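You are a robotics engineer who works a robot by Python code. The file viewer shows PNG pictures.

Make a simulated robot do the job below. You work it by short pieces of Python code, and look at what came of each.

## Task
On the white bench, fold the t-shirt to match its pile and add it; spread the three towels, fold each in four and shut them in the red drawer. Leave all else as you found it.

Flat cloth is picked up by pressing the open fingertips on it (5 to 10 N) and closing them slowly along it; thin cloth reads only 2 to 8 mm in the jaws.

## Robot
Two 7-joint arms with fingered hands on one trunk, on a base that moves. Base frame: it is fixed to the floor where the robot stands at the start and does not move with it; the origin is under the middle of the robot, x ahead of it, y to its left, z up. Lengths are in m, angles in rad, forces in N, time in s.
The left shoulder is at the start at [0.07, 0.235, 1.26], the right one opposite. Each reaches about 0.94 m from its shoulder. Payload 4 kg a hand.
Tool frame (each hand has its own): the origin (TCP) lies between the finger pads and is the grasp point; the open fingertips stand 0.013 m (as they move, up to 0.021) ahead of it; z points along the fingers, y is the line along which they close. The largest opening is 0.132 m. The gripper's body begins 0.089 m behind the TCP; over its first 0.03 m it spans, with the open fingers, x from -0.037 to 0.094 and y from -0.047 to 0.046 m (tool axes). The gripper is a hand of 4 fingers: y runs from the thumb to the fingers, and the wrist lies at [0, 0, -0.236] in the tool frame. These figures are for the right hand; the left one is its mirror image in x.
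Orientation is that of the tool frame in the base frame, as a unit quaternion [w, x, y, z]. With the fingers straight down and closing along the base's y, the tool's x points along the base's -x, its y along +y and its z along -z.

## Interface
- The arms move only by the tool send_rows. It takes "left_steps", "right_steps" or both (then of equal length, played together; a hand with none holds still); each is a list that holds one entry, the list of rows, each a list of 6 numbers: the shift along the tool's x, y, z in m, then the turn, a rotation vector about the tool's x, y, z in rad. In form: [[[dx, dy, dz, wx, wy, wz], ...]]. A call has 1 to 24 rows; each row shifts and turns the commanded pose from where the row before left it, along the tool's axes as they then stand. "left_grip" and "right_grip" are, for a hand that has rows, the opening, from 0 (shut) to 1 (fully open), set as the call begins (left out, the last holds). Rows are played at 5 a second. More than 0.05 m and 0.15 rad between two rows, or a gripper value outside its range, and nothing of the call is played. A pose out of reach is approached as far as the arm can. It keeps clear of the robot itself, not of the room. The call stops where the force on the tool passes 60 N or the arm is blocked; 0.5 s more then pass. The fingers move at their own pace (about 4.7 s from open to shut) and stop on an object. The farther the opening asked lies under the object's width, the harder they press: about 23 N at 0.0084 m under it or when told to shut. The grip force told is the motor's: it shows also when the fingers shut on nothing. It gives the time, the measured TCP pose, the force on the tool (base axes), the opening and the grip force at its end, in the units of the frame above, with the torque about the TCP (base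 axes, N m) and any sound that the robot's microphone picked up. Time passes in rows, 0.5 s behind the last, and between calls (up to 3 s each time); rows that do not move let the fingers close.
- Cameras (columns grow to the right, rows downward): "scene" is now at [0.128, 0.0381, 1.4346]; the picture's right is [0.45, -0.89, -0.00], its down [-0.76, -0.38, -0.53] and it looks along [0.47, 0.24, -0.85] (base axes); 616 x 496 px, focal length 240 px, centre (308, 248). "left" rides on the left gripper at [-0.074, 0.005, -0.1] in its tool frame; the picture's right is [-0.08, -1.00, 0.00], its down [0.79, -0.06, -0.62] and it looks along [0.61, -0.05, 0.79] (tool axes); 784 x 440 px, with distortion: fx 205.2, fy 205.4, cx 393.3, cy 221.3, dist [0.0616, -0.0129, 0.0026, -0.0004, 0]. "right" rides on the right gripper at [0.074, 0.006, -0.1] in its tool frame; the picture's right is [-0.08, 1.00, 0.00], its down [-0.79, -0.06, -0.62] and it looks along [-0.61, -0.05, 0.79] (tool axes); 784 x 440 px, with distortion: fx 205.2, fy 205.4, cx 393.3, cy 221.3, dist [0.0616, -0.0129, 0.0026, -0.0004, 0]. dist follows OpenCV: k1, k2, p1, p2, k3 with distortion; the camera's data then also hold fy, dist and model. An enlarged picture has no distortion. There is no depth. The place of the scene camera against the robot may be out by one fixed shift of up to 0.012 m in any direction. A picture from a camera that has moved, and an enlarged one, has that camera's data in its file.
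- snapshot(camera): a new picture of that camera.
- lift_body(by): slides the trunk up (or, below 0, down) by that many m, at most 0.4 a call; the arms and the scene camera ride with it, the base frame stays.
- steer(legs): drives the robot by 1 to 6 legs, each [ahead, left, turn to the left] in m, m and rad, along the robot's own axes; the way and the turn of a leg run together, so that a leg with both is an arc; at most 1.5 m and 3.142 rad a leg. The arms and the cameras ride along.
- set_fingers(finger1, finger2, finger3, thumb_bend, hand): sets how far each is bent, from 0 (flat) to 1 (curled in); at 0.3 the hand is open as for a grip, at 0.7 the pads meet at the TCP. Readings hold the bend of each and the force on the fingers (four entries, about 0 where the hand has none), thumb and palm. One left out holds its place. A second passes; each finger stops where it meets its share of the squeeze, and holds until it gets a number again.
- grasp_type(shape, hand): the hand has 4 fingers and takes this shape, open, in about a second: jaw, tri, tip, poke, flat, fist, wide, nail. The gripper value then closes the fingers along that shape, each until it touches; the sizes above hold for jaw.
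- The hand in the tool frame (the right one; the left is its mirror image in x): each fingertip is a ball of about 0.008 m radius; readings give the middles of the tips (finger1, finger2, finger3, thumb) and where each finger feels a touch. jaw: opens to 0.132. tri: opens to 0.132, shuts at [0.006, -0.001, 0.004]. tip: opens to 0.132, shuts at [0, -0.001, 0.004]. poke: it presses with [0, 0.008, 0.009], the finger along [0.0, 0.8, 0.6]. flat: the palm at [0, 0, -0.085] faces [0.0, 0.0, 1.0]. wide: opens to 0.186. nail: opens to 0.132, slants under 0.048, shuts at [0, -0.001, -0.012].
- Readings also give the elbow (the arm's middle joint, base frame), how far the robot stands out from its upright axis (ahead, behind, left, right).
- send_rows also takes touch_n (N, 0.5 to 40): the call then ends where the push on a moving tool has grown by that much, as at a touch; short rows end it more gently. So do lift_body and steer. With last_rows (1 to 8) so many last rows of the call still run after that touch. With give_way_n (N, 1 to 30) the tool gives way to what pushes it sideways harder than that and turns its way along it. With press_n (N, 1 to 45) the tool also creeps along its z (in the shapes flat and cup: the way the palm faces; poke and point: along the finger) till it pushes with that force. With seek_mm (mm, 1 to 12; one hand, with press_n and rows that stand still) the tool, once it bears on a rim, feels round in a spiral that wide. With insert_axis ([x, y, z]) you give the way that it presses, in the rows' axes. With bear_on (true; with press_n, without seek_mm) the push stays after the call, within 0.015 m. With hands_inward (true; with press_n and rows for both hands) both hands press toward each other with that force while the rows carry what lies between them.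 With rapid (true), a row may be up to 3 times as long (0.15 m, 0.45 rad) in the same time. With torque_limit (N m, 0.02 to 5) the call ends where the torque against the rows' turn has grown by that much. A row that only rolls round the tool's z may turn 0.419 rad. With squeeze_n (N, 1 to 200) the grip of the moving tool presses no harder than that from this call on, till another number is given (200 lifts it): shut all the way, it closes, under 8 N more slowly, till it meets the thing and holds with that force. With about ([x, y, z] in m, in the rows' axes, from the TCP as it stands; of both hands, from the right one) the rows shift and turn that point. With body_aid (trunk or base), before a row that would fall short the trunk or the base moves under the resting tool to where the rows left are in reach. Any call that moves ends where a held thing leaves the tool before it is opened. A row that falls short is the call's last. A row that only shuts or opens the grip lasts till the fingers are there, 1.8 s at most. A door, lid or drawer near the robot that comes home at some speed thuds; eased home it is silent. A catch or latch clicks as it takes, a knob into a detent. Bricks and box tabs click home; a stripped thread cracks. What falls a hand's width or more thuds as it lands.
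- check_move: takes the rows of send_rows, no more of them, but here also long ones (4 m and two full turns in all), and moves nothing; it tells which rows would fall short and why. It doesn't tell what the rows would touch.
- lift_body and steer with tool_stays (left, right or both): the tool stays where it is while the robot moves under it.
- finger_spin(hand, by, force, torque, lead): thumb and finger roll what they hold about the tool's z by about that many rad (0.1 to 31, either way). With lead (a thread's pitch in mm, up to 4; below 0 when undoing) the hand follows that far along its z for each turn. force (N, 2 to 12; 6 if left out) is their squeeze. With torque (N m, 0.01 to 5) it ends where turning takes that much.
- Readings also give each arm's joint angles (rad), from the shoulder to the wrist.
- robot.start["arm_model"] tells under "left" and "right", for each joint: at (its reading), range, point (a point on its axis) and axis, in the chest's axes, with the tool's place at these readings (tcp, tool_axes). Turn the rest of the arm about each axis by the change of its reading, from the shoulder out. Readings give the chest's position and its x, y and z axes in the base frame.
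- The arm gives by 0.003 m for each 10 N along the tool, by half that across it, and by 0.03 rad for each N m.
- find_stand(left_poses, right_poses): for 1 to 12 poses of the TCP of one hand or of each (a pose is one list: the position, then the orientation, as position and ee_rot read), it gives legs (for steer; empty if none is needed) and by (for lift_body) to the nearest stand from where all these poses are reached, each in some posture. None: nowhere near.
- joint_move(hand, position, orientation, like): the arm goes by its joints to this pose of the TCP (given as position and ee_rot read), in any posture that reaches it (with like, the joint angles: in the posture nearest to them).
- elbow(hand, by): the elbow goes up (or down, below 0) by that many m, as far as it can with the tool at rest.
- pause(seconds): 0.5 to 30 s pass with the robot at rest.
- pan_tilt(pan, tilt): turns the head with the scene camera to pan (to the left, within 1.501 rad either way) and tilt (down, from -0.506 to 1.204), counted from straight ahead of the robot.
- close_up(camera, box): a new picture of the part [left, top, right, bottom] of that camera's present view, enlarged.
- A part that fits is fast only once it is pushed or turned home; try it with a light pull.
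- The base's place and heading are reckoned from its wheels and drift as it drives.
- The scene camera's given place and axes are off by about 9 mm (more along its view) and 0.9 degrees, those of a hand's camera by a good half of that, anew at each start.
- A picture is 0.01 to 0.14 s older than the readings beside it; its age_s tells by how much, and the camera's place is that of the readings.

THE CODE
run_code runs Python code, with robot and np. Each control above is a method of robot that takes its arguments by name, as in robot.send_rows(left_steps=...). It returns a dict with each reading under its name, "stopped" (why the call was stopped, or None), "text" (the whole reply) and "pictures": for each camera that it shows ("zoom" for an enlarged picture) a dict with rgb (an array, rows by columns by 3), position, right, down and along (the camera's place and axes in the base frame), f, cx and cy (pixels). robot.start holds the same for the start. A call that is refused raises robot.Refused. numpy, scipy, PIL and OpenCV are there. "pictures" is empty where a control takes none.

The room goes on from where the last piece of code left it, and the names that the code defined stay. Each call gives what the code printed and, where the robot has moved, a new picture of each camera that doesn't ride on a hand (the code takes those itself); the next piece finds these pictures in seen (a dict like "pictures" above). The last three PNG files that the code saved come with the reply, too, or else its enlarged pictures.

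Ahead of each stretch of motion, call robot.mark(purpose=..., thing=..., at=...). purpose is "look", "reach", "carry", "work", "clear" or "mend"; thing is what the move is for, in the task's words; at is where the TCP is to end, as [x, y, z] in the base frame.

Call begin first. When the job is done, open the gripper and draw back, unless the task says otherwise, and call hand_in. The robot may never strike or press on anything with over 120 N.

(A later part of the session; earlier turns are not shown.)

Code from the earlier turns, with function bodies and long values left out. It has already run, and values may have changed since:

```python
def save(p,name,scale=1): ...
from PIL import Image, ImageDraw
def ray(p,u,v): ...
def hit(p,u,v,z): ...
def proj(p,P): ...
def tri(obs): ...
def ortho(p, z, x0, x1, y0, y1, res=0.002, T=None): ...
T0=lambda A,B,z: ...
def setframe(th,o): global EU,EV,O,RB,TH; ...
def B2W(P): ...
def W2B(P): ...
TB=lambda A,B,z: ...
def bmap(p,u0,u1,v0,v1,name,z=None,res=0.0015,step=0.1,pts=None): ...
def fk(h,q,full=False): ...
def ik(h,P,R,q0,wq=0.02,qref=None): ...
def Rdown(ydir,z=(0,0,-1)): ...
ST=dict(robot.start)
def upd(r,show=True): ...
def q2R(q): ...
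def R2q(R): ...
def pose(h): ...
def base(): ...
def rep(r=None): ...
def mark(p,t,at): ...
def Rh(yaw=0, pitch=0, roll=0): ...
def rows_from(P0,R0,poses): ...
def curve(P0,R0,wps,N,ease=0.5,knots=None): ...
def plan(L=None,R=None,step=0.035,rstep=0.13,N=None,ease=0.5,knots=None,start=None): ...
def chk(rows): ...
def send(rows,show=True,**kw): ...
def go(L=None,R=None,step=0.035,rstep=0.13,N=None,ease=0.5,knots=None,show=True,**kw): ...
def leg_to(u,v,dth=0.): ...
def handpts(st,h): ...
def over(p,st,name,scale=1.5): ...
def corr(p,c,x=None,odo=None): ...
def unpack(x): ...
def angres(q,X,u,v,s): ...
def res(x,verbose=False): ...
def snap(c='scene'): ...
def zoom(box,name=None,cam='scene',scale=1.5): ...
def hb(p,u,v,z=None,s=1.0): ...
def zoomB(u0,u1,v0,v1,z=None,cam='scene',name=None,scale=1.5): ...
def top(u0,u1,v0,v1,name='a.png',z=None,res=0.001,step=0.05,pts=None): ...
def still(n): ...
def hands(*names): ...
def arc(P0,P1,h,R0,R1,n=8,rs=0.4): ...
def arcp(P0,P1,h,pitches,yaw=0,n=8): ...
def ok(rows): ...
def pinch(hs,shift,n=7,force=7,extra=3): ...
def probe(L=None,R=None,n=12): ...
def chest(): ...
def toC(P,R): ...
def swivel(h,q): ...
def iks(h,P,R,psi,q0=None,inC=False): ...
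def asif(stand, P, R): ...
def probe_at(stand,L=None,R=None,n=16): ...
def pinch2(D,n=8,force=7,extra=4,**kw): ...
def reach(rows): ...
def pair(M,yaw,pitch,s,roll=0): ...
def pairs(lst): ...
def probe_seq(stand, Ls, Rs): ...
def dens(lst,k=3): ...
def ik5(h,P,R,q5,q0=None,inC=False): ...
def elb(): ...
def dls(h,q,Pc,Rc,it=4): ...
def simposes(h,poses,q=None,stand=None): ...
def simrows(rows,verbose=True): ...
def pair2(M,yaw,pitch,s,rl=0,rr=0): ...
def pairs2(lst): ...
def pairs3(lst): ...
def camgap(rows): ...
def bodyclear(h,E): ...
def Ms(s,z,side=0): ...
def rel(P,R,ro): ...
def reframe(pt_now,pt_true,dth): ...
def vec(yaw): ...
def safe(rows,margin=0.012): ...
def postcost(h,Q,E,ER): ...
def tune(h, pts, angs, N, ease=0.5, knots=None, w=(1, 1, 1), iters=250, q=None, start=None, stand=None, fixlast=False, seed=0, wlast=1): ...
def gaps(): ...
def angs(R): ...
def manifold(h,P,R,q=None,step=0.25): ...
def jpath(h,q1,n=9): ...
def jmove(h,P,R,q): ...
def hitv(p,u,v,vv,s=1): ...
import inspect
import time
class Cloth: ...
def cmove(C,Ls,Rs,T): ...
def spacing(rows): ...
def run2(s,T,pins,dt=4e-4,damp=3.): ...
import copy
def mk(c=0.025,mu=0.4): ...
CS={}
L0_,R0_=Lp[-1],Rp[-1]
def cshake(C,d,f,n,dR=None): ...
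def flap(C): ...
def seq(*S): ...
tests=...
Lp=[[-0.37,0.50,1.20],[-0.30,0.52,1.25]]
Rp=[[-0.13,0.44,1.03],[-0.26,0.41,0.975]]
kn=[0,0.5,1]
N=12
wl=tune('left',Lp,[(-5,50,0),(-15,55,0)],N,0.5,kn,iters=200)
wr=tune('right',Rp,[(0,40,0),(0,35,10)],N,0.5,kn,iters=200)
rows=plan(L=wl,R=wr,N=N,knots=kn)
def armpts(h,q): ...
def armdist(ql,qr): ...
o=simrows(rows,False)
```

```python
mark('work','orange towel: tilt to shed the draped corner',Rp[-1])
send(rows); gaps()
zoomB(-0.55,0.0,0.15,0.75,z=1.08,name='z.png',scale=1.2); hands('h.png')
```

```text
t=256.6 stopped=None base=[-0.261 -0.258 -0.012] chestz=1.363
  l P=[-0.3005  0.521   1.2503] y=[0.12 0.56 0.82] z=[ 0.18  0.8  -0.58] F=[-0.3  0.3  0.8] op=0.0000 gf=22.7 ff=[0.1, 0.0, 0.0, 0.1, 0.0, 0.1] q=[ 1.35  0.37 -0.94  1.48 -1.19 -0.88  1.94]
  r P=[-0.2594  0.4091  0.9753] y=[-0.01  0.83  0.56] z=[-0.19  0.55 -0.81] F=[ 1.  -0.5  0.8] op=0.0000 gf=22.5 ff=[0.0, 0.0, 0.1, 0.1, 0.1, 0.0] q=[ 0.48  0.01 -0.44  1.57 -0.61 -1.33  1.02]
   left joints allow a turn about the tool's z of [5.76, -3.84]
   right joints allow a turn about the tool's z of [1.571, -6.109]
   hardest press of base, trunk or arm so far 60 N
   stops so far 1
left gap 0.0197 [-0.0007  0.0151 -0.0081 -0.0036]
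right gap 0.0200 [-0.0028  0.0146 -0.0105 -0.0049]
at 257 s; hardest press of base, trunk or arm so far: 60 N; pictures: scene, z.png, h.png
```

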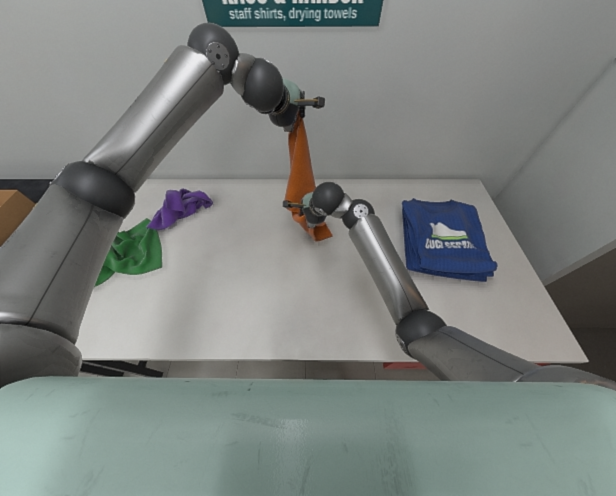

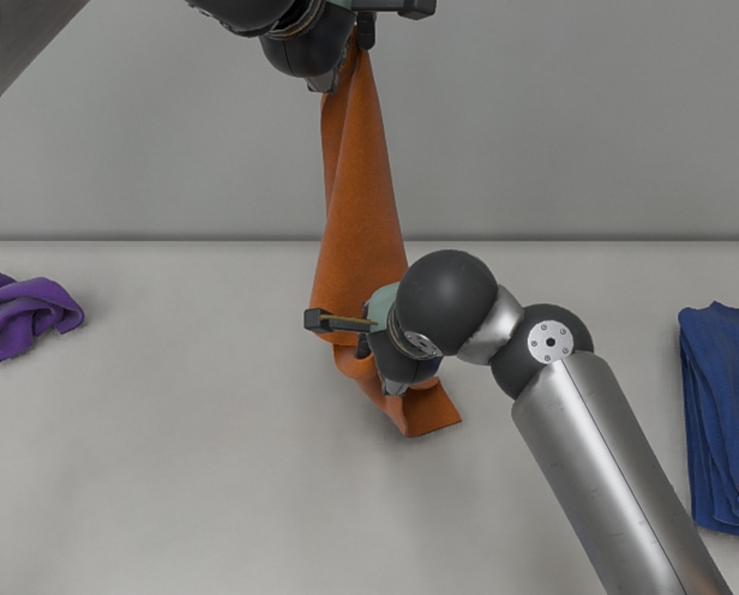

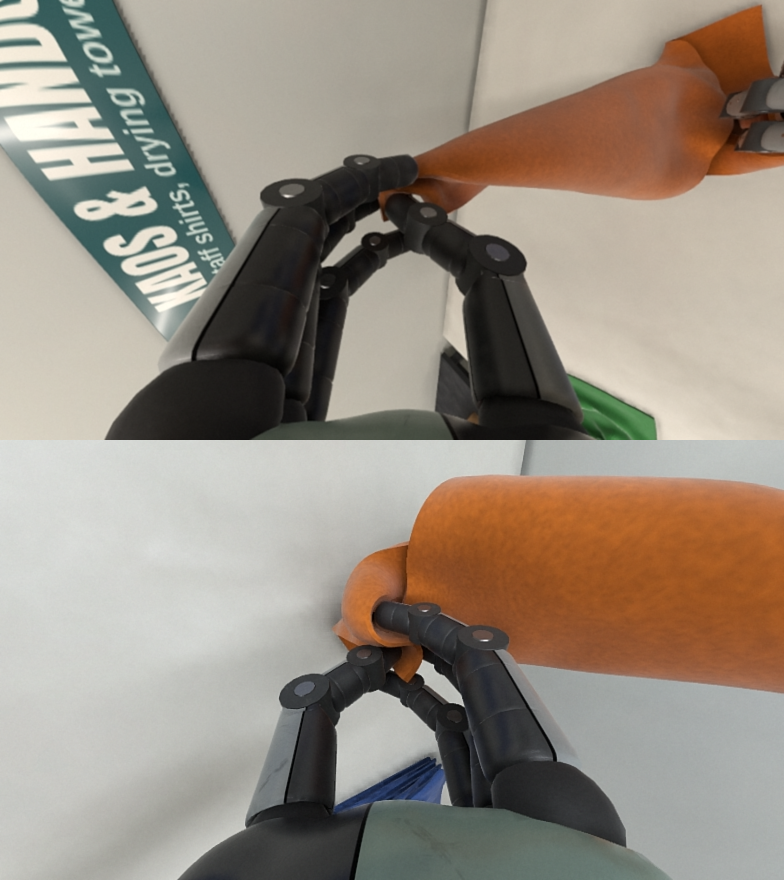

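```python
zoom([262,95,352,250],'z.png',scale=1.8)
zoom([360,0,784,260],'z2.png',cam='left',scale=1.4)
zoom([300,0,784,280],'z3.png',cam='right',scale=1.4)
```

```text
at 257 s; hardest press of base, trunk or arm so far: 60 N; pictures: z.png, z2.png, z3.png
```

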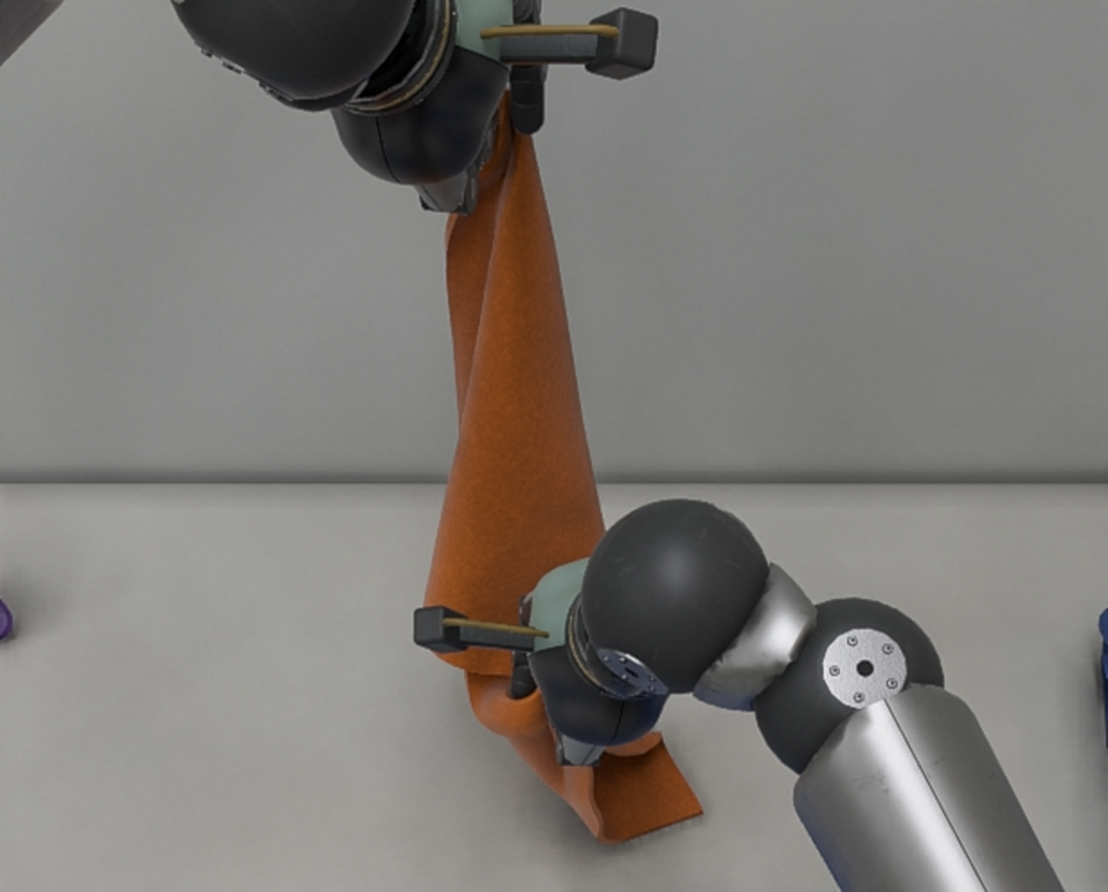

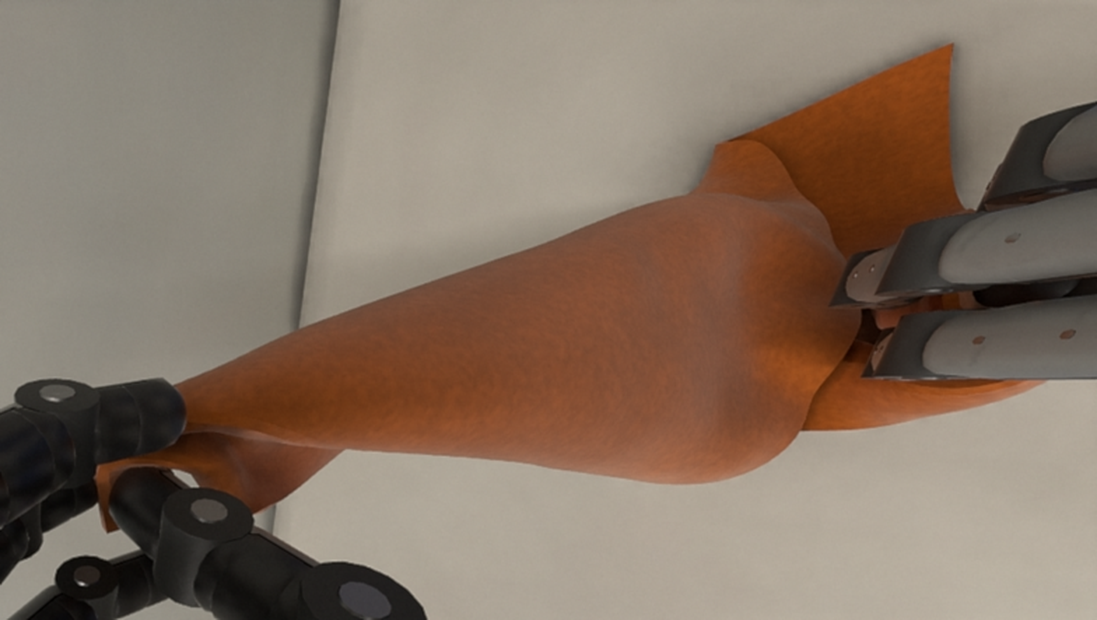

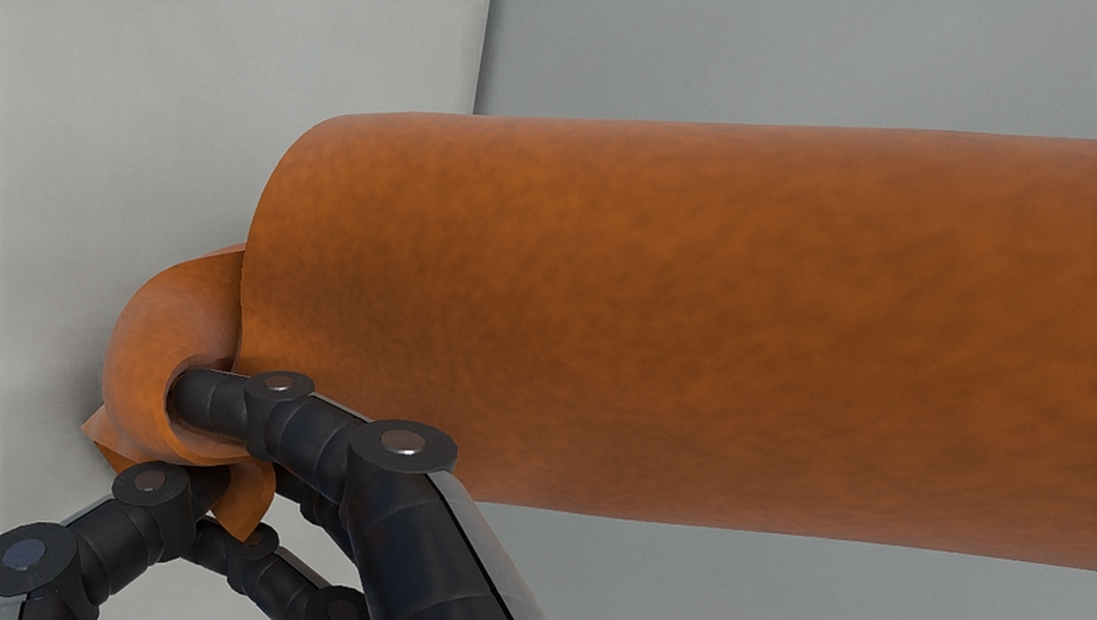

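```python
def mk2(c=0.012,mu=1.5):
    C=Cloth(nx=45,ny=29,c=c,mu=mu,Lx=0.44,Ly=0.28,dia=0.0115); C.k*=2.5; U=C.U; dg=np.array([0.44,0.28]); dg/=np.linalg.norm(dg); nr=np.array([-dg[1],dg[0]])
    a=U@dg; b=U@nr; r=0.007
    w=np.where(abs(b)<np.pi*r/2,r*np.cos(b/r),-(abs(b)-np.pi*r/2)); z=np.where(abs(b)<np.pi*r/2,r+r*np.sin(b/r),np.where(b>0,2*r,0))
    C.X=np.c_[-0.525+a,0.52+w,0.8+z]; iL,iR=C.ix[1,1],C.ix[-4,2]
    L0,R0=C.X[iL].copy(),C.X[iR].copy(); L1,R1=np.array([-0.5,0.51,0.84]),np.array([-0.141,0.345,0.815])
    C.run(0.6,{iL:lambda t:L0+(L1-L0)*min(1,2*t),iR:lambda t:R0+(R1-R0)*min(1,2*t)}); C.iL,C.iR=iL,iR; return C
src=inspect.getsource(run2).replace('dt=4e-4','dt=2.5e-4').replace('>0.036','>0.023').replace('s.dia+0.008','s.dia+0.005').replace('1e5','3e5').replace('run2','run3')
exec(src); Cloth.run=run3
t0=time.time(); CS={}; rowsim=[]
for c,mu in[(0.012,1.5),(0.016,1.5),(0.009,1.0)]:
    C=mk2(c,mu); cmove(C,[[-0.46,0.5,0.95],L0_],[[-0.09,0.38,0.95],R0_],2.); ims=[C.draw(0,28,260,ctr=(-0.22,0.45,1.03),sc=480)]; C1=copy.deepcopy(C)
    cmove(C,Lp,Rp,2.); ims+=[C.draw(az,28,260,ctr=(-0.28,0.48,1.03),sc=480) for az in(0,-90,180)]
    C.S=None; del C.S; CS[c,mu]=C; rowsim.append(np.hstack(ims)); print(time.time()-t0)
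Image.fromarray(np.vstack(rowsim)).save('c.png')
```

```text
13.110700368881226
25.45182156562805
37.992249965667725
at 257 s; hardest press of base, trunk or arm so far: 60 N; pictures: c.png
```

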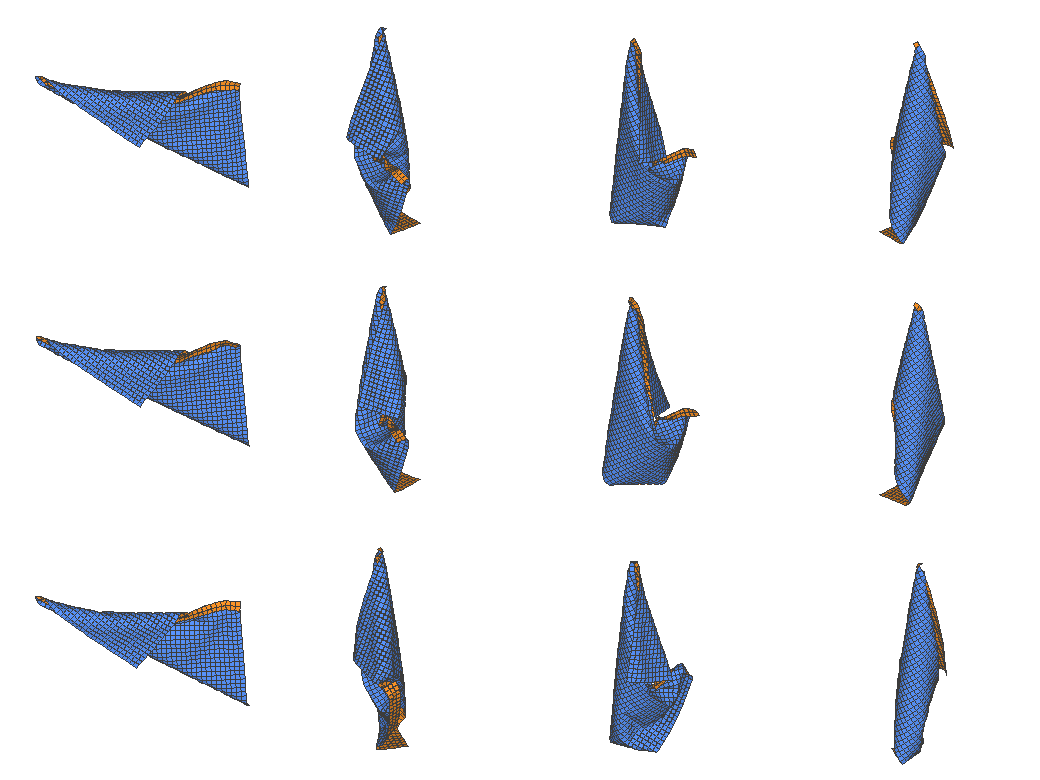

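```python
rep(); gaps()
t0=time.time()
tests={
 'back':seq(([L0_],[R0_],2.)),
 'orbit':seq(([[-0.24,0.50,1.27],[-0.22,0.54,1.26],[-0.30,0.56,1.2],L0_],[[-0.38,0.50,0.93],[-0.40,0.35,0.97],[-0.25,0.24,1.05],R0_],4.)),
 'orbit2':seq(([[-0.2,0.46,1.25],[-0.16,0.5,1.2],[-0.2,0.58,1.17],[-0.33,0.58,1.15],L0_],[[-0.36,0.52,0.94],[-0.46,0.45,0.98],[-0.38,0.26,1.05],[-0.18,0.23,1.12],R0_],5.)),
}
rowsim=[]
for nm,f in tests.items():
    o=[];ims=[]
    for k,C0 in CS.items():
        C=copy.deepcopy(C0); f(C); o.append(flap(C)); ims.append(C.draw(0,28,240,ctr=(-0.22,0.45,1.03),sc=440))
    print(nm,o,round(time.time()-t0)); rowsim.append(np.hstack(ims))
Image.fromarray(np.vstack(rowsim)).save('c.png')
```

```text
t=256.6 stopped=None base=[-0.261 -0.258 -0.012] chestz=1.363
  l P=[-0.3005  0.521   1.2503] y=[0.12 0.56 0.82] z=[ 0.18  0.8  -0.58] F=[-0.3  0.3  0.8] op=0.0000 gf=22.7 ff=[0.1, 0.0, 0.0, 0.1, 0.0, 0.1] q=[ 1.35  0.37 -0.94  1.48 -1.19 -0.88  1.94]
  r P=[-0.2594  0.4091  0.9753] y=[-0.01  0.83  0.56] z=[-0.19  0.55 -0.81] F=[ 1.  -0.5  0.8] op=0.0000 gf=22.5 ff=[0.0, 0.0, 0.1, 0.1, 0.1, 0.0] q=[ 0.48  0.01 -0.44  1.57 -0.61 -1.33  1.02]
left gap 0.0197 [-0.0007  0.0151 -0.0081 -0.0036]
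right gap 0.0200 [-0.0028  0.0146 -0.0105 -0.0049]
back [0.05, 0.27, 0.09] 14
orbit [0.27, 0.27, 0.27] 42
orbit2 [0.27, 0.27, 0.27] 70
at 257 s; hardest press of base, trunk or arm so far: 60 N; pictures: c.png
```

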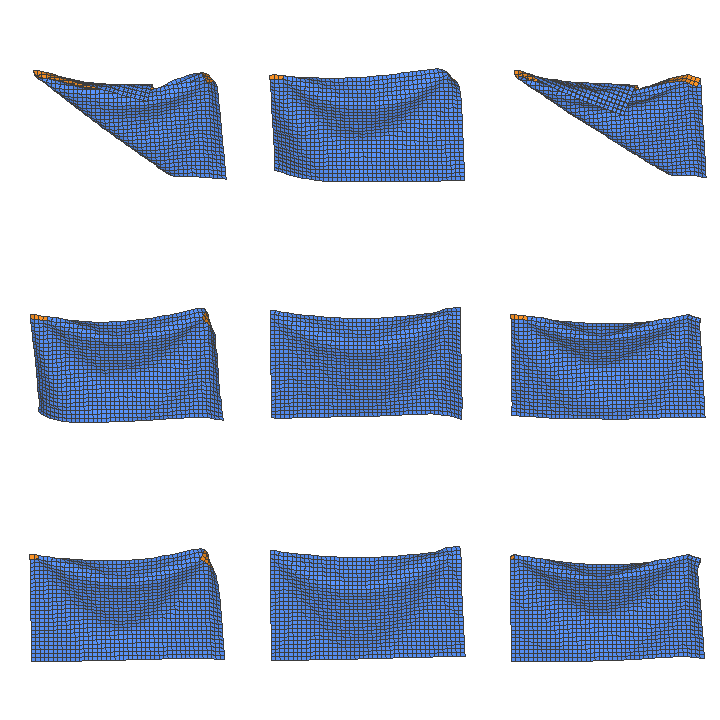

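```python
Lp=[[-0.24,0.48,1.26],[-0.19,0.48,1.24]]; Rp=[[-0.36,0.48,0.94],[-0.45,0.46,0.97]]
kn=[0,0.55,1]; N=10
wl=tune('left',Lp,[(-12,55,0),(-10,55,0)],N,0.4,kn,iters=200)
wr=tune('right',Rp,[(10,35,10),(20,35,10)],N,0.4,kn,iters=200)
rows=plan(L=wl,R=wr,N=N,knots=kn,ease=0.4)
print(spacing(rows)); good=safe(rows)
o=simrows(rows,False); dmin=min(armdist(a,b) for a,b in zip(o['left'][0],o['right'][0])); print(dmin)
if good and dmin>0.18:
    mark('work','orange towel: unwind the wrapped corner',Rp[-1])
    send(rows); gaps()
    zoomB(-0.6,-0.05,0.2,0.75,z=1.08,name='z.png',scale=1.3); hands('h.png')
```

```text
left cost 0.02 [[-14.0, 56.0, -2.0], [-12.0, 55.0, -2.0]] end q [ 1.35  0.15 -1.01  1.44 -1.22 -1.02  2.09]
right cost 0.44 [[7.0, 52.0, 9.0], [26.0, 56.0, 16.0]] end q [ 0.8  -0.01 -0.98  1.06 -0.34 -0.47  0.9 ]
[0.301 0.306 0.313 0.324 0.337 0.349 0.357 0.364 0.37  0.375]
  sim left min q2 0.15 (row 10), min|elbow y| 0.261, min q6 -1.02, max q4 1.56, q5 -1.27..-1.20, err 0.0000, low elbow 1.30 end [ 1.35  0.15 -1.01  1.44 -1.22 -1.02  2.09]
  sim right min q2 -0.01 (row 10), min|elbow y| 0.205, min q6 -1.22, max q4 1.49, q5 -0.52..-0.07, err 0.0000, low elbow 1.08 end [ 0.8  -0.01 -0.98  1.06 -0.34 -0.47  0.9 ]
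  clear {'left': 0.039, 'right': 0.028} camgap 0.276
10 rows: every row is in reach
left fingertips at the last pose, as now bent (base frame): [[0.822, 0.735, 1.24], [0.835, 0.76, 1.248], [0.813, 0.781, 1.234], [0.819, 0.758, 1.238]]
right fingertips at the last pose, as now bent (base frame): [[0.701, 1.012, 0.97], [0.729, 1.009, 0.979], [0.736, 0.983, 0.958], [0.719, 0.999, 0.965]]
0.22330743457870206
t=259.7 stopped=None base=[-0.262 -0.258 -0.012] chestz=1.364
  l P=[-0.1958  0.4806  1.2351] y=[0.12 0.57 0.81] z=[ 0.19  0.79 -0.58] F=[-12.8  -0.4  -7.8] op=0.0000 gf=23.3 ff=[0.1, 0.0, 0.0, 0.1, 0.0, 0.1] q=[ 1.34  0.15 -0.98  1.45 -1.26 -1.03  2.1 ]
  r P=[-0.4455  0.4633  0.9745] y=[-0.22  0.5   0.84] z=[-0.59  0.61 -0.52] F=[14.1  0.2 10.5] op=0.0000 gf=23.3 ff=[0.1, 0.0, 0.0, 0.1, 0.0, 0.1] q=[ 0.77 -0.   -0.94  1.09 -0.34 -0.48  0.88]
   left joints allow a turn about the tool's z of [6.109, -3.491]
   right joints allow a turn about the tool's z of [1.047, -5.411]
   hardest press of base, trunk or arm so far 60 N
   stops so far 1
left gap 0.0177 [-0.0034  0.0144 -0.0098 -0.0016]
right gap 0.0207 [ 0.0035  0.0154 -0.0105 -0.0047]
at 260 s; hardest press of base, trunk or arm so far: 60 N; pictures: scene, z.png, h.png
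```

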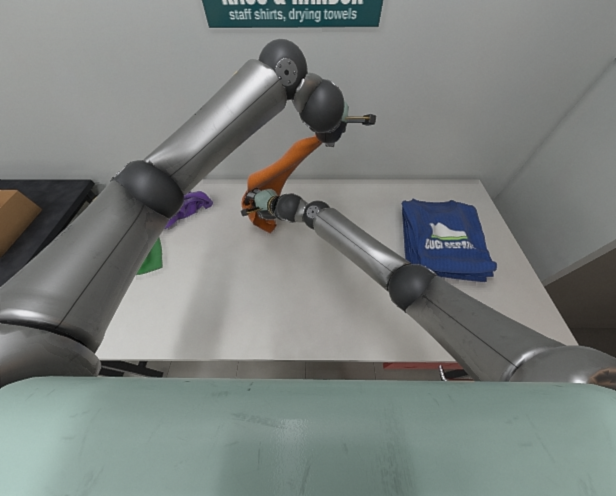

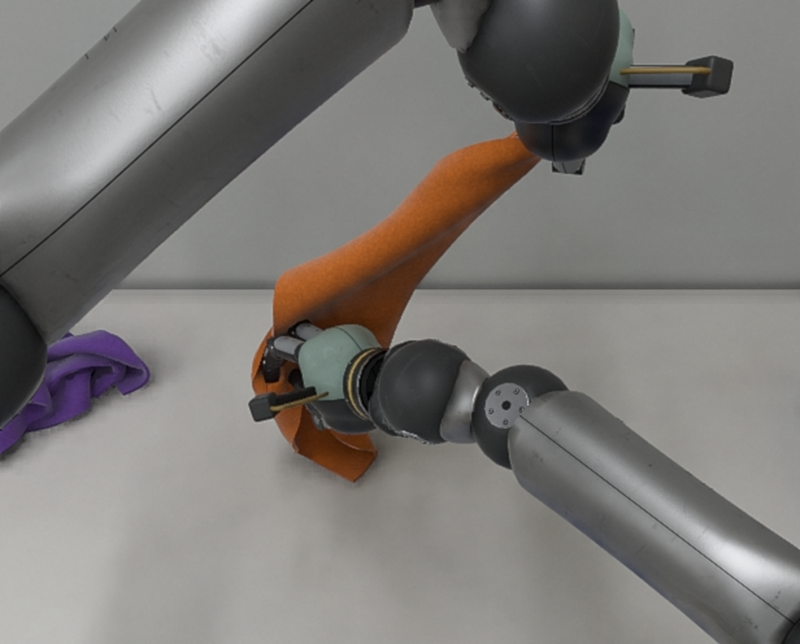

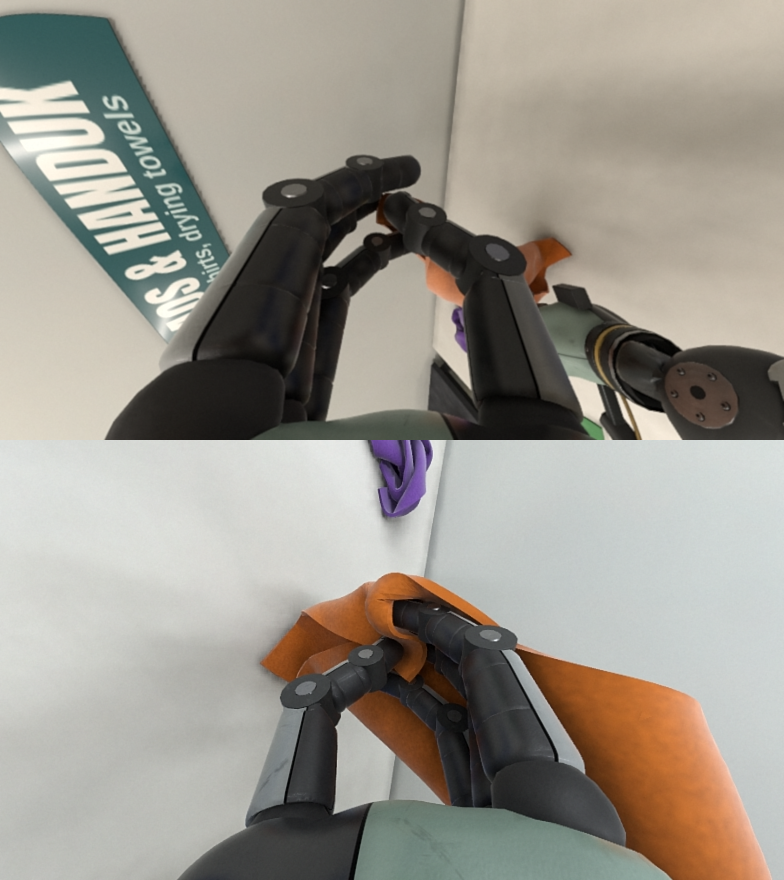

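```python
zoom([232,120,345,240],'z.png',scale=1.7)
zoom([220,90,784,440],'z3.png',cam='right',scale=1.4)
zoom([360,160,640,400],'z2.png',cam='left',scale=1.4)
```

```text
at 261 s; hardest press of base, trunk or arm so far: 60 N; pictures: z.png, z3.png, z2.png
```

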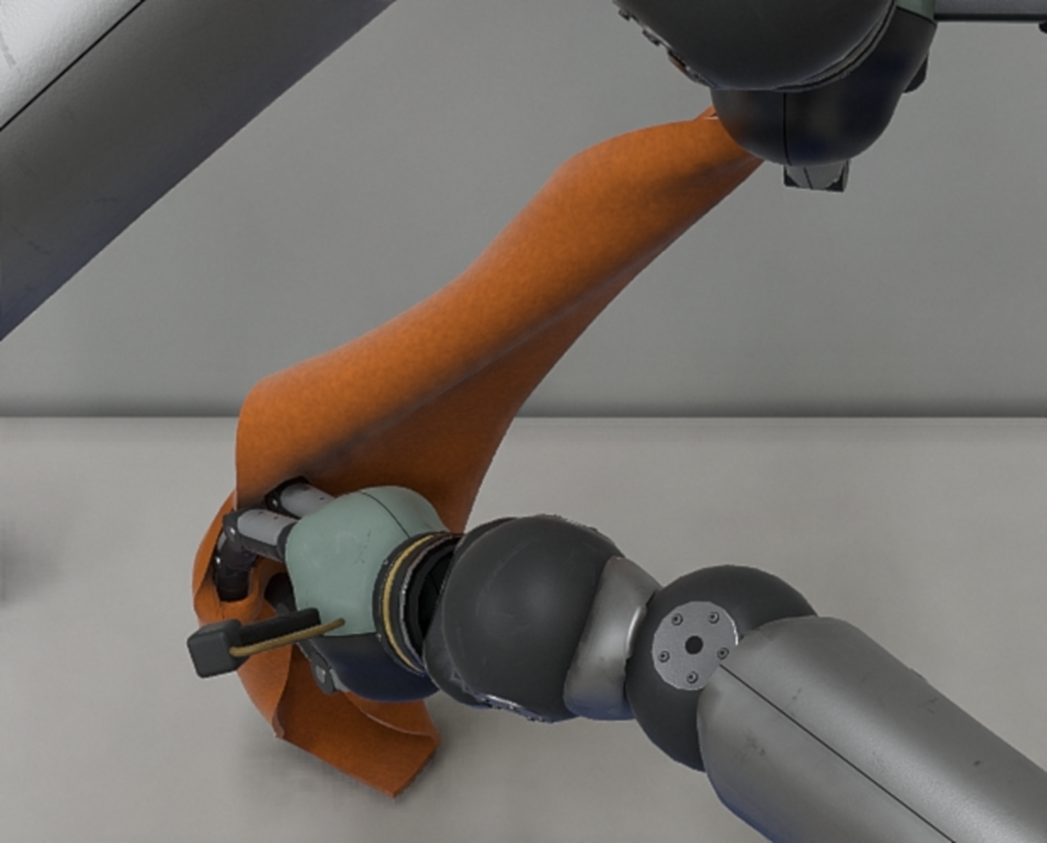

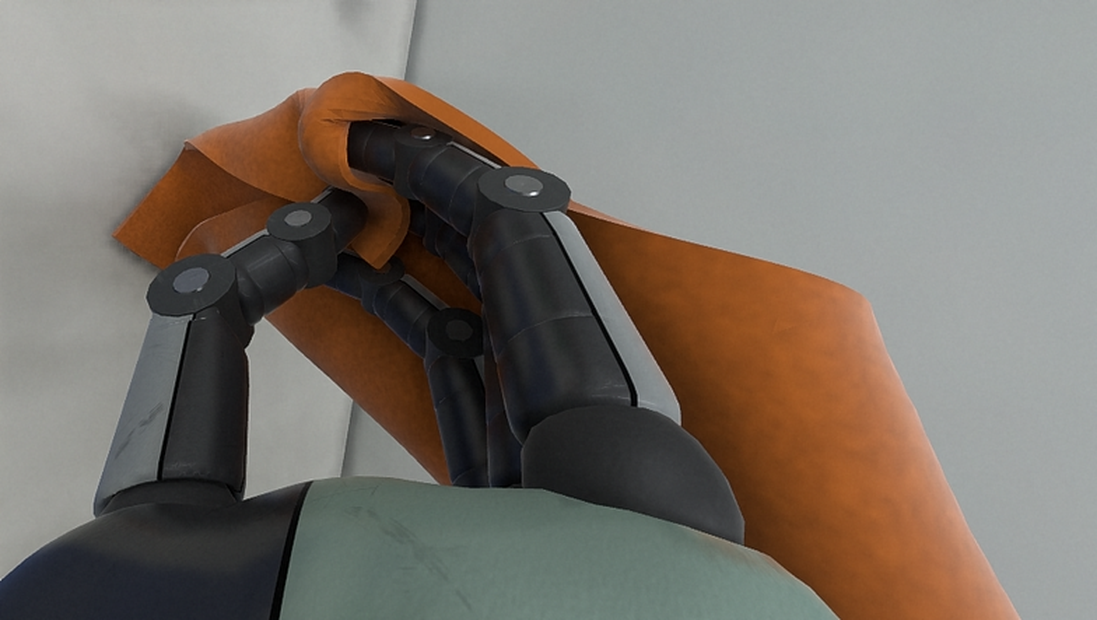

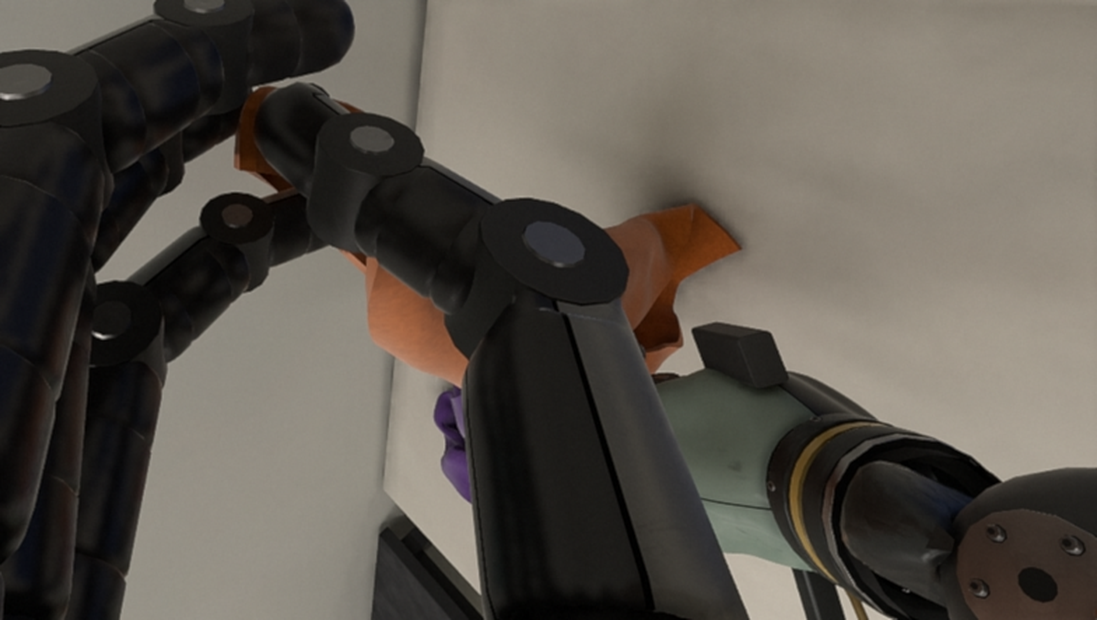

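```python
Lp=[[-0.27,0.47,1.23],[-0.37,0.42,1.19],[-0.44,0.28,1.11]]; Rp=[[-0.35,0.34,0.99],[-0.19,0.23,1.06],[-0.06,0.26,1.11]]
kn=[0,0.33,0.66,1]; N=18
wl=tune('left',Lp,[(-12,55,0),(-10,48,0),(0,35,0)],N,0.4,kn,iters=200)
wr=tune('right',Rp,[(5,45,5),(-10,38,0),(0,35,0)],N,0.4,kn,iters=200)
rows=plan(L=wl,R=wr,N=N,knots=kn,ease=0.4)
print(spacing(rows)); good=safe(rows)
o=simrows(rows,False); dmin=min(armdist(a,b) for a,b in zip(o['left'][0],o['right'][0])); print(dmin)
if good and dmin>0.18:
    mark('mend','orange towel: bring the held edge level again',Rp[-1])
    send(rows); gaps()
    zoomB(-0.6,0.1,0.05,0.55,z=1.0,name='z.png',scale=1.2); hands('h.png')
```

```text
left cost 0.42 [[-11.0, 60.0, -2.0], [-9.0, 62.0, 0.0], [-1.0, 62.0, 0.0]] end q [ 0.74  0.89 -0.94  2.44 -1.25 -1.4   2.43]
right cost 0.27 [[5.0, 43.0, 8.0], [-6.0, 36.0, 2.0], [-4.0, 36.0, -0.0]] end q [ 0.18  0.2  -0.26  2.39  0.08 -1.92  0.29]
[0.352 0.341 0.328 0.315 0.301 0.289 0.28  0.272 0.27  0.278 0.289 0.298 0.308 0.321 0.335 0.35  0.365 0.381]
  sim left min q2 0.18 (row 1), min|elbow y| 0.269, min q6 -1.40, max q4 2.44, q5 -1.25..-1.06, err 0.0000, low elbow 1.20 end [ 0.74  0.89 -0.94  2.44 -1.25 -1.4   2.43]
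  sim right min q2 0.01 (row 1), min|elbow y| 0.215, min q6 -1.92, max q4 2.42, q5 -0.32..0.08, err 0.0000, low elbow 1.03 end [ 0.18  0.2  -0.26  2.39  0.08 -1.92  0.29]
  clear {'left': 0.039, 'right': 0.031} camgap 0.159
18 rows: every row is in reach
left fingertips at the last pose, as now bent (base frame): [[0.562, 0.907, 1.108], [0.57, 0.933, 1.12], [0.544, 0.949, 1.102], [0.556, 0.929, 1.108]]
right fingertips at the last pose, as now bent (base frame): [[0.652, 0.596, 1.112], [0.668, 0.576, 1.117], [0.65, 0.547, 1.109], [0.65, 0.571, 1.111]]
0.20500770295355847
t=264.9 stopped=None base=[-0.261 -0.258 -0.012] chestz=1.364
  l P=[-0.4349  0.2819  1.1107] y=[0.   0.45 0.89] z=[ 0.02  0.89 -0.45] F=[0.9 0.4 1.5] op=0.0000 gf=23.0 ff=[0.0, 0.1, 0.1, 0.0, 0.1, 0.1] q=[ 1.07  0.98 -1.36  2.45 -0.92 -1.4   2.37]
  r P=[-0.0658  0.2623  1.1137] y=[0.03 0.8  0.59] z=[ 0.05  0.59 -0.81] F=[-0.3 -0.5  0.3] op=0.0000 gf=22.9 ff=[0.1, 0.0, 0.1, 0.0, 0.1, 0.0] q=[ 0.2   0.18 -0.26  2.39  0.04 -1.93  0.3 ]
   left joints allow a turn about the tool's z of [5.585, -1.92]
   right joints allow a turn about the tool's z of [2.793, -3.316]
   hardest press of base, trunk or arm so far 60 N
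   stops so far 1
left gap 0.0195 [-0.0034  0.0172 -0.0098 -0.0004]
right gap 0.0207 [-0.0028  0.0154 -0.0105 -0.0047]
at 265 s; hardest press of base, trunk or arm so far: 60 N; pictures: scene, z.png, h.png
```

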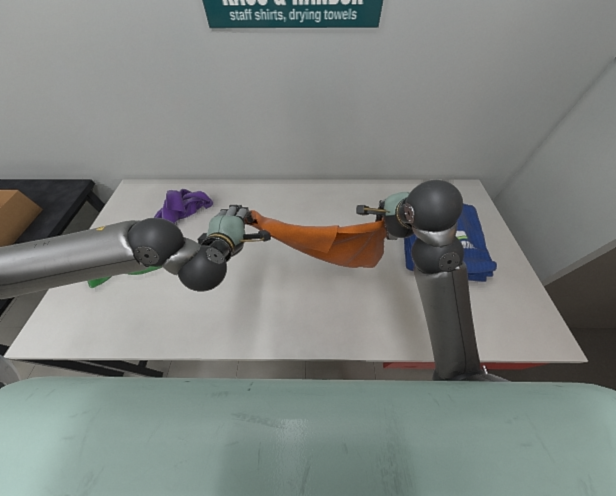

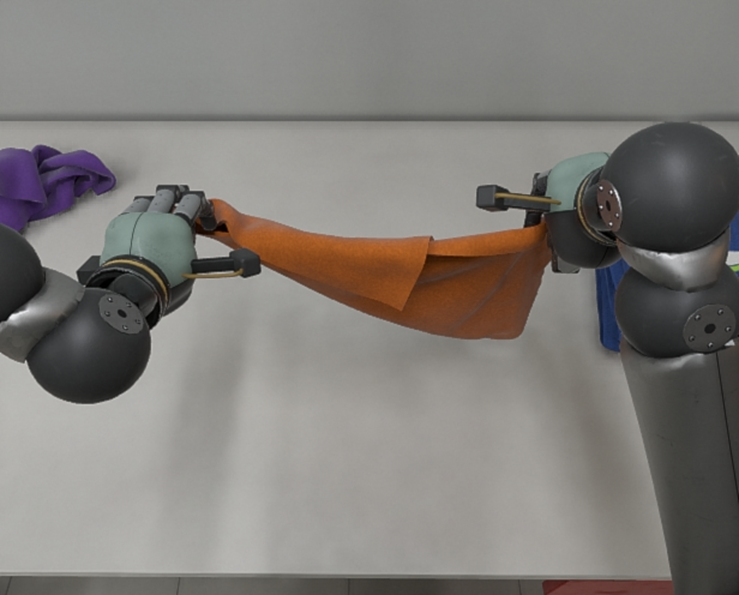

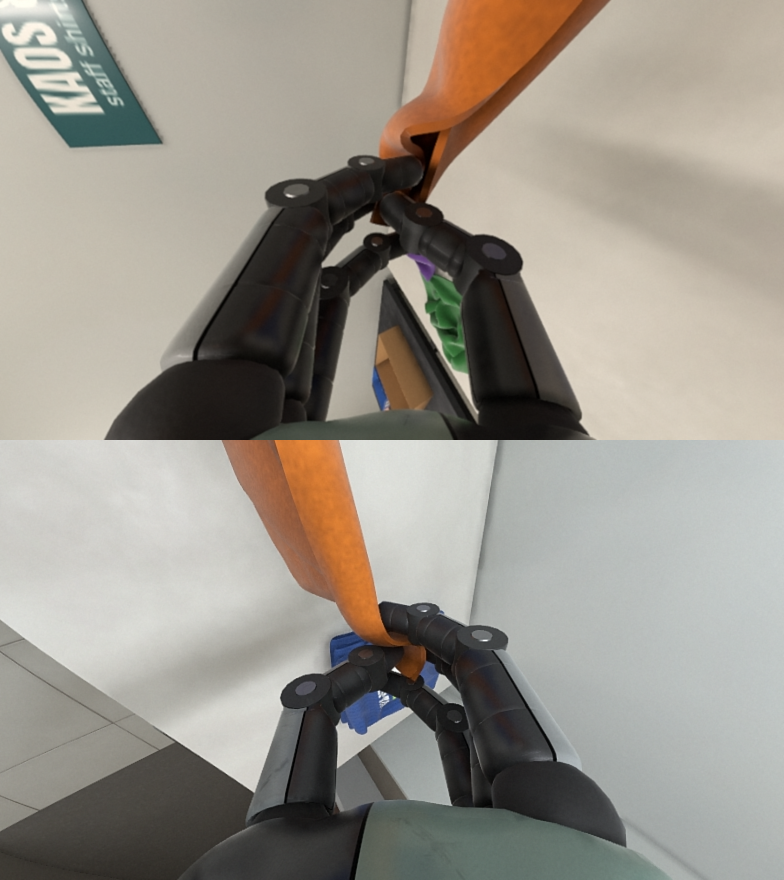

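```python
t0=time.time(); CS2={}
for k in[(0.012,1.5),(0.009,1.0)]:
    C=copy.deepcopy(CS[k]); C.mu=3.; cmove(C,[[-0.435,0.48,1.13]],[[-0.06,0.48,1.13]],2.); del C.S; CS2[k]=C; print(flap(C))
tests={'v shake .2':lambda C:cshake(C,[0,-0.2,0],1.25,2),
 'z shake .22':lambda C:cshake(C,[0,0,0.22],1.25,2),
 'z shake .05 2.5':lambda C:cshake(C,[0,0,0.05],2.5,4),
 'squeeze shake':lambda C:cshake(C,[0.08,0,0],1.25,2,[-0.08,0,0]),
 'squeeze up':lambda C:cshake(C,[0.08,0,0.15],1.25,2,[-0.08,0,0.15]),
 'seesaw':lambda C:cshake(C,[0.03,0,0.13],1.25,2,[-0.03,0,-0.08]),
 'left up':lambda C:cshake(C,[0.08,0,0.2],1.25,2,[0,0,0]),
}
for nm,f in tests.items():
    o=[]
    for k,C0 in CS2.items():
        C=copy.deepcopy(C0); f(C); o.append(flap(C))
    print(nm,o,round(time.time()-t0))
zoom([240,185,400,280],'z.png',scale=1.5)
```

```text
0.1
0.12
v shake .2 [0.06, 0.12] 19
z shake .22 [0.09, 0.12] 28
z shake .05 2.5 [0.09, 0.12] 38
squeeze shake [0.09, 0.11] 47
squeeze up [0.08, 0.12] 57
seesaw [0.09, 0.12] 66
left up [0.09, 0.12] 76
at 268 s; hardest press of base, trunk or arm so far: 60 N; pictures: z.png
```

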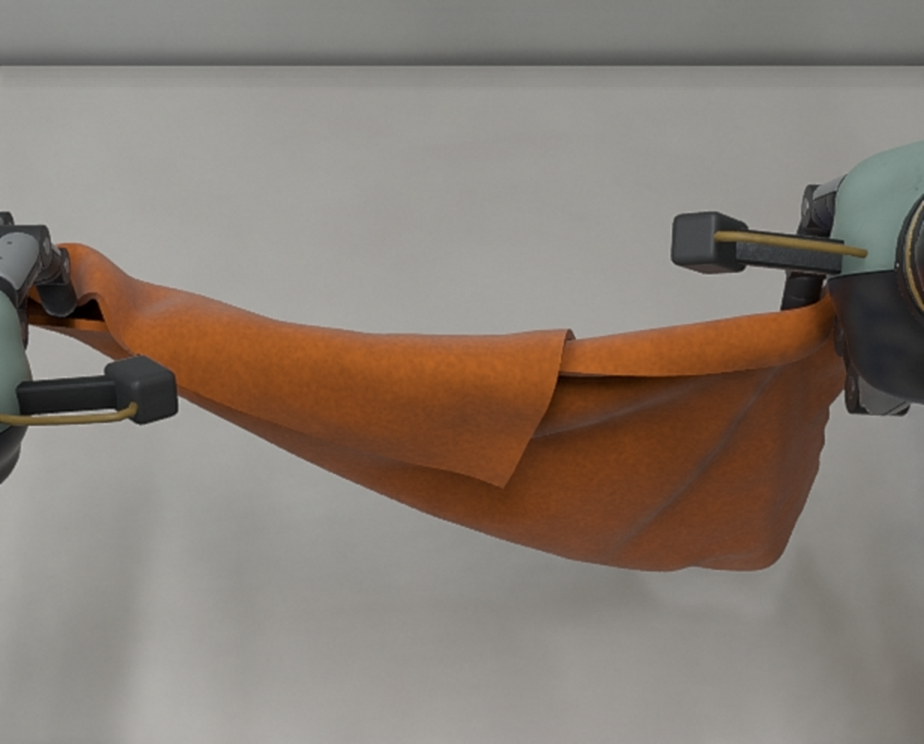

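```python
Lp=[[-0.45,0.42,1.08],[-0.455,0.38,0.98],[-0.46,0.30,0.905],[-0.46,0.345,0.84]]; Rp=[[-0.085,0.46,1.08],[-0.09,0.42,0.98],[-0.095,0.34,0.905],[-0.095,0.395,0.835]]
ims=[]
for k,C0 in CS2.items():
    C=copy.deepcopy(C0); cmove(C,[[-0.435,0.28,1.11]],[[-0.066,0.26,1.11]],1.5); cmove(C,Lp,Rp,4.); ims+=[C.draw(0,89,300,ctr=(-0.25,0.42,0.8),sc=520),C.draw(70,20,300,ctr=(-0.25,0.42,0.85),sc=600)]
Image.fromarray(np.hstack(ims)).save('c.png')
kn=[0,0.3,0.52,0.78,1]; N=18
wl=tune('left',Lp,[(0,55,0),(0,48,0),(0,42,0),(0,38,0)],N,0.5,kn,iters=200)
wr=tune('right',Rp,[(0,35,0),(0,30,0),(0,25,0),(0,20,0)],N,0.5,kn,iters=200)
rows=plan(L=wl,R=wr,N=N,knots=kn,ease=0.5)
print(spacing(rows)); good=safe(rows); print(good)
```

```text
left cost 0.11 [[3.0, 54.0, 2.0], [2.0, 46.0, 2.0], [1.0, 39.0, 2.0], [1.0, 36.0, 3.0]] end q [ 1.03  0.74 -1.69  1.67 -0.54 -0.89  2.11]
right cost 0.11 [[-1.0, 38.0, -1.0], [-1.0, 30.0, -0.0], [-0.0, 24.0, -0.0], [-0.0, 21.0, -0.0]] end q [ 0.34  0.   -0.21  1.35  0.02 -1.32  0.19]
[0.369 0.368 0.367 0.367 0.367 0.367 0.367 0.367 0.367 0.367 0.367 0.367 0.367 0.367 0.368 0.368 0.368 0.368]
  sim left min q2 0.74 (row 18), min|elbow y| 0.444, min q6 -1.31, max q4 2.36, q5 -0.97..-0.54, err 0.0000, low elbow 1.22 end [ 1.03  0.74 -1.69  1.67 -0.54 -0.89  2.11]
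  sim right min q2 0.00 (row 18), min|elbow y| 0.231, min q6 -1.89, max q4 2.27, q5 0.02..0.04, err 0.0000, low elbow 1.03 end [ 0.34  0.   -0.21  1.35  0.02 -1.32  0.19]
  clear {'left': 0.039, 'right': 0.036} camgap 0.204
18 rows: every row is in reach
left fingertips at the last pose, as now bent (base frame): [[0.614, 0.951, 0.837], [0.625, 0.98, 0.842], [0.591, 0.992, 0.836], [0.608, 0.973, 0.84]]
right fingertips at the last pose, as now bent (base frame): [[0.761, 0.661, 0.832], [0.785, 0.645, 0.834], [0.768, 0.615, 0.832], [0.766, 0.639, 0.833]]
True
at 272 s; hardest press of base, trunk or arm so far: 60 N; pictures: scene, c.png
```

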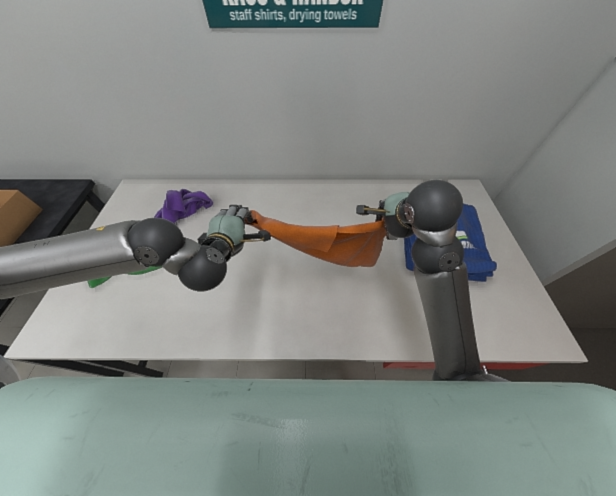

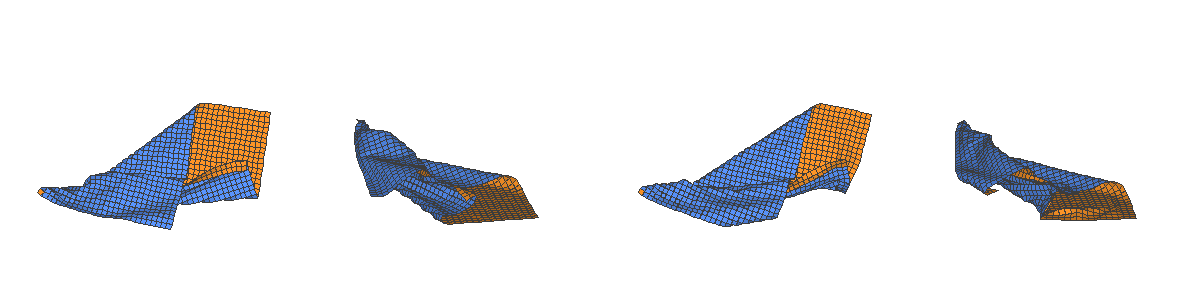

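```python
p=zoom([240,185,400,280]); s=1.5
for nm,(a,b) in dict(O3=(503,487),X=(570,335),low=(770,568),mid=(500,540)).items():
    print(nm,[hitv(p,a,b,vv,s).round(3) for vv in(0.23,0.26,0.29)])
pr=snap('right'); pl=snap('left')
zoom([120,0,420,200],'z3.png',cam='right',scale=1.2); zoom([380,0,700,200],'z2.png',cam='left',scale=1.2)
for vv in(0.22,0.24,0.26,0.28):
    X=hitv(p,503,487,vv,s); print(vv,proj(pr,B2W(X)).round(0),proj(pl,B2W(X)).round(0))
```

```text
O3 [array([-0.213,  0.23 ,  1.019]), array([-0.209,  0.26 ,  0.974]), array([-0.204,  0.29 ,  0.928])]
X [array([-0.192,  0.23 ,  1.131]), array([-0.186,  0.26 ,  1.095]), array([-0.18 ,  0.29 ,  1.059])]
low [array([-0.069,  0.23 ,  0.941]), array([-0.053,  0.26 ,  0.889]), array([-0.037,  0.29 ,  0.837])]
mid [array([-0.211,  0.23 ,  0.971]), array([-0.207,  0.26 ,  0.921]), array([-0.203,  0.29 ,  0.872])]
0.22 [-10000. -10000.] [-10000. -10000.]
0.24 [ 176. -133.] [-10000. -10000.]
0.26 [220. -94.] [-10000. -10000.]
0.28 [250. -65.] [-10000. -10000.]
at 274 s; hardest press of base, trunk or arm so far: 60 N; pictures: z3.png, z2.png
```

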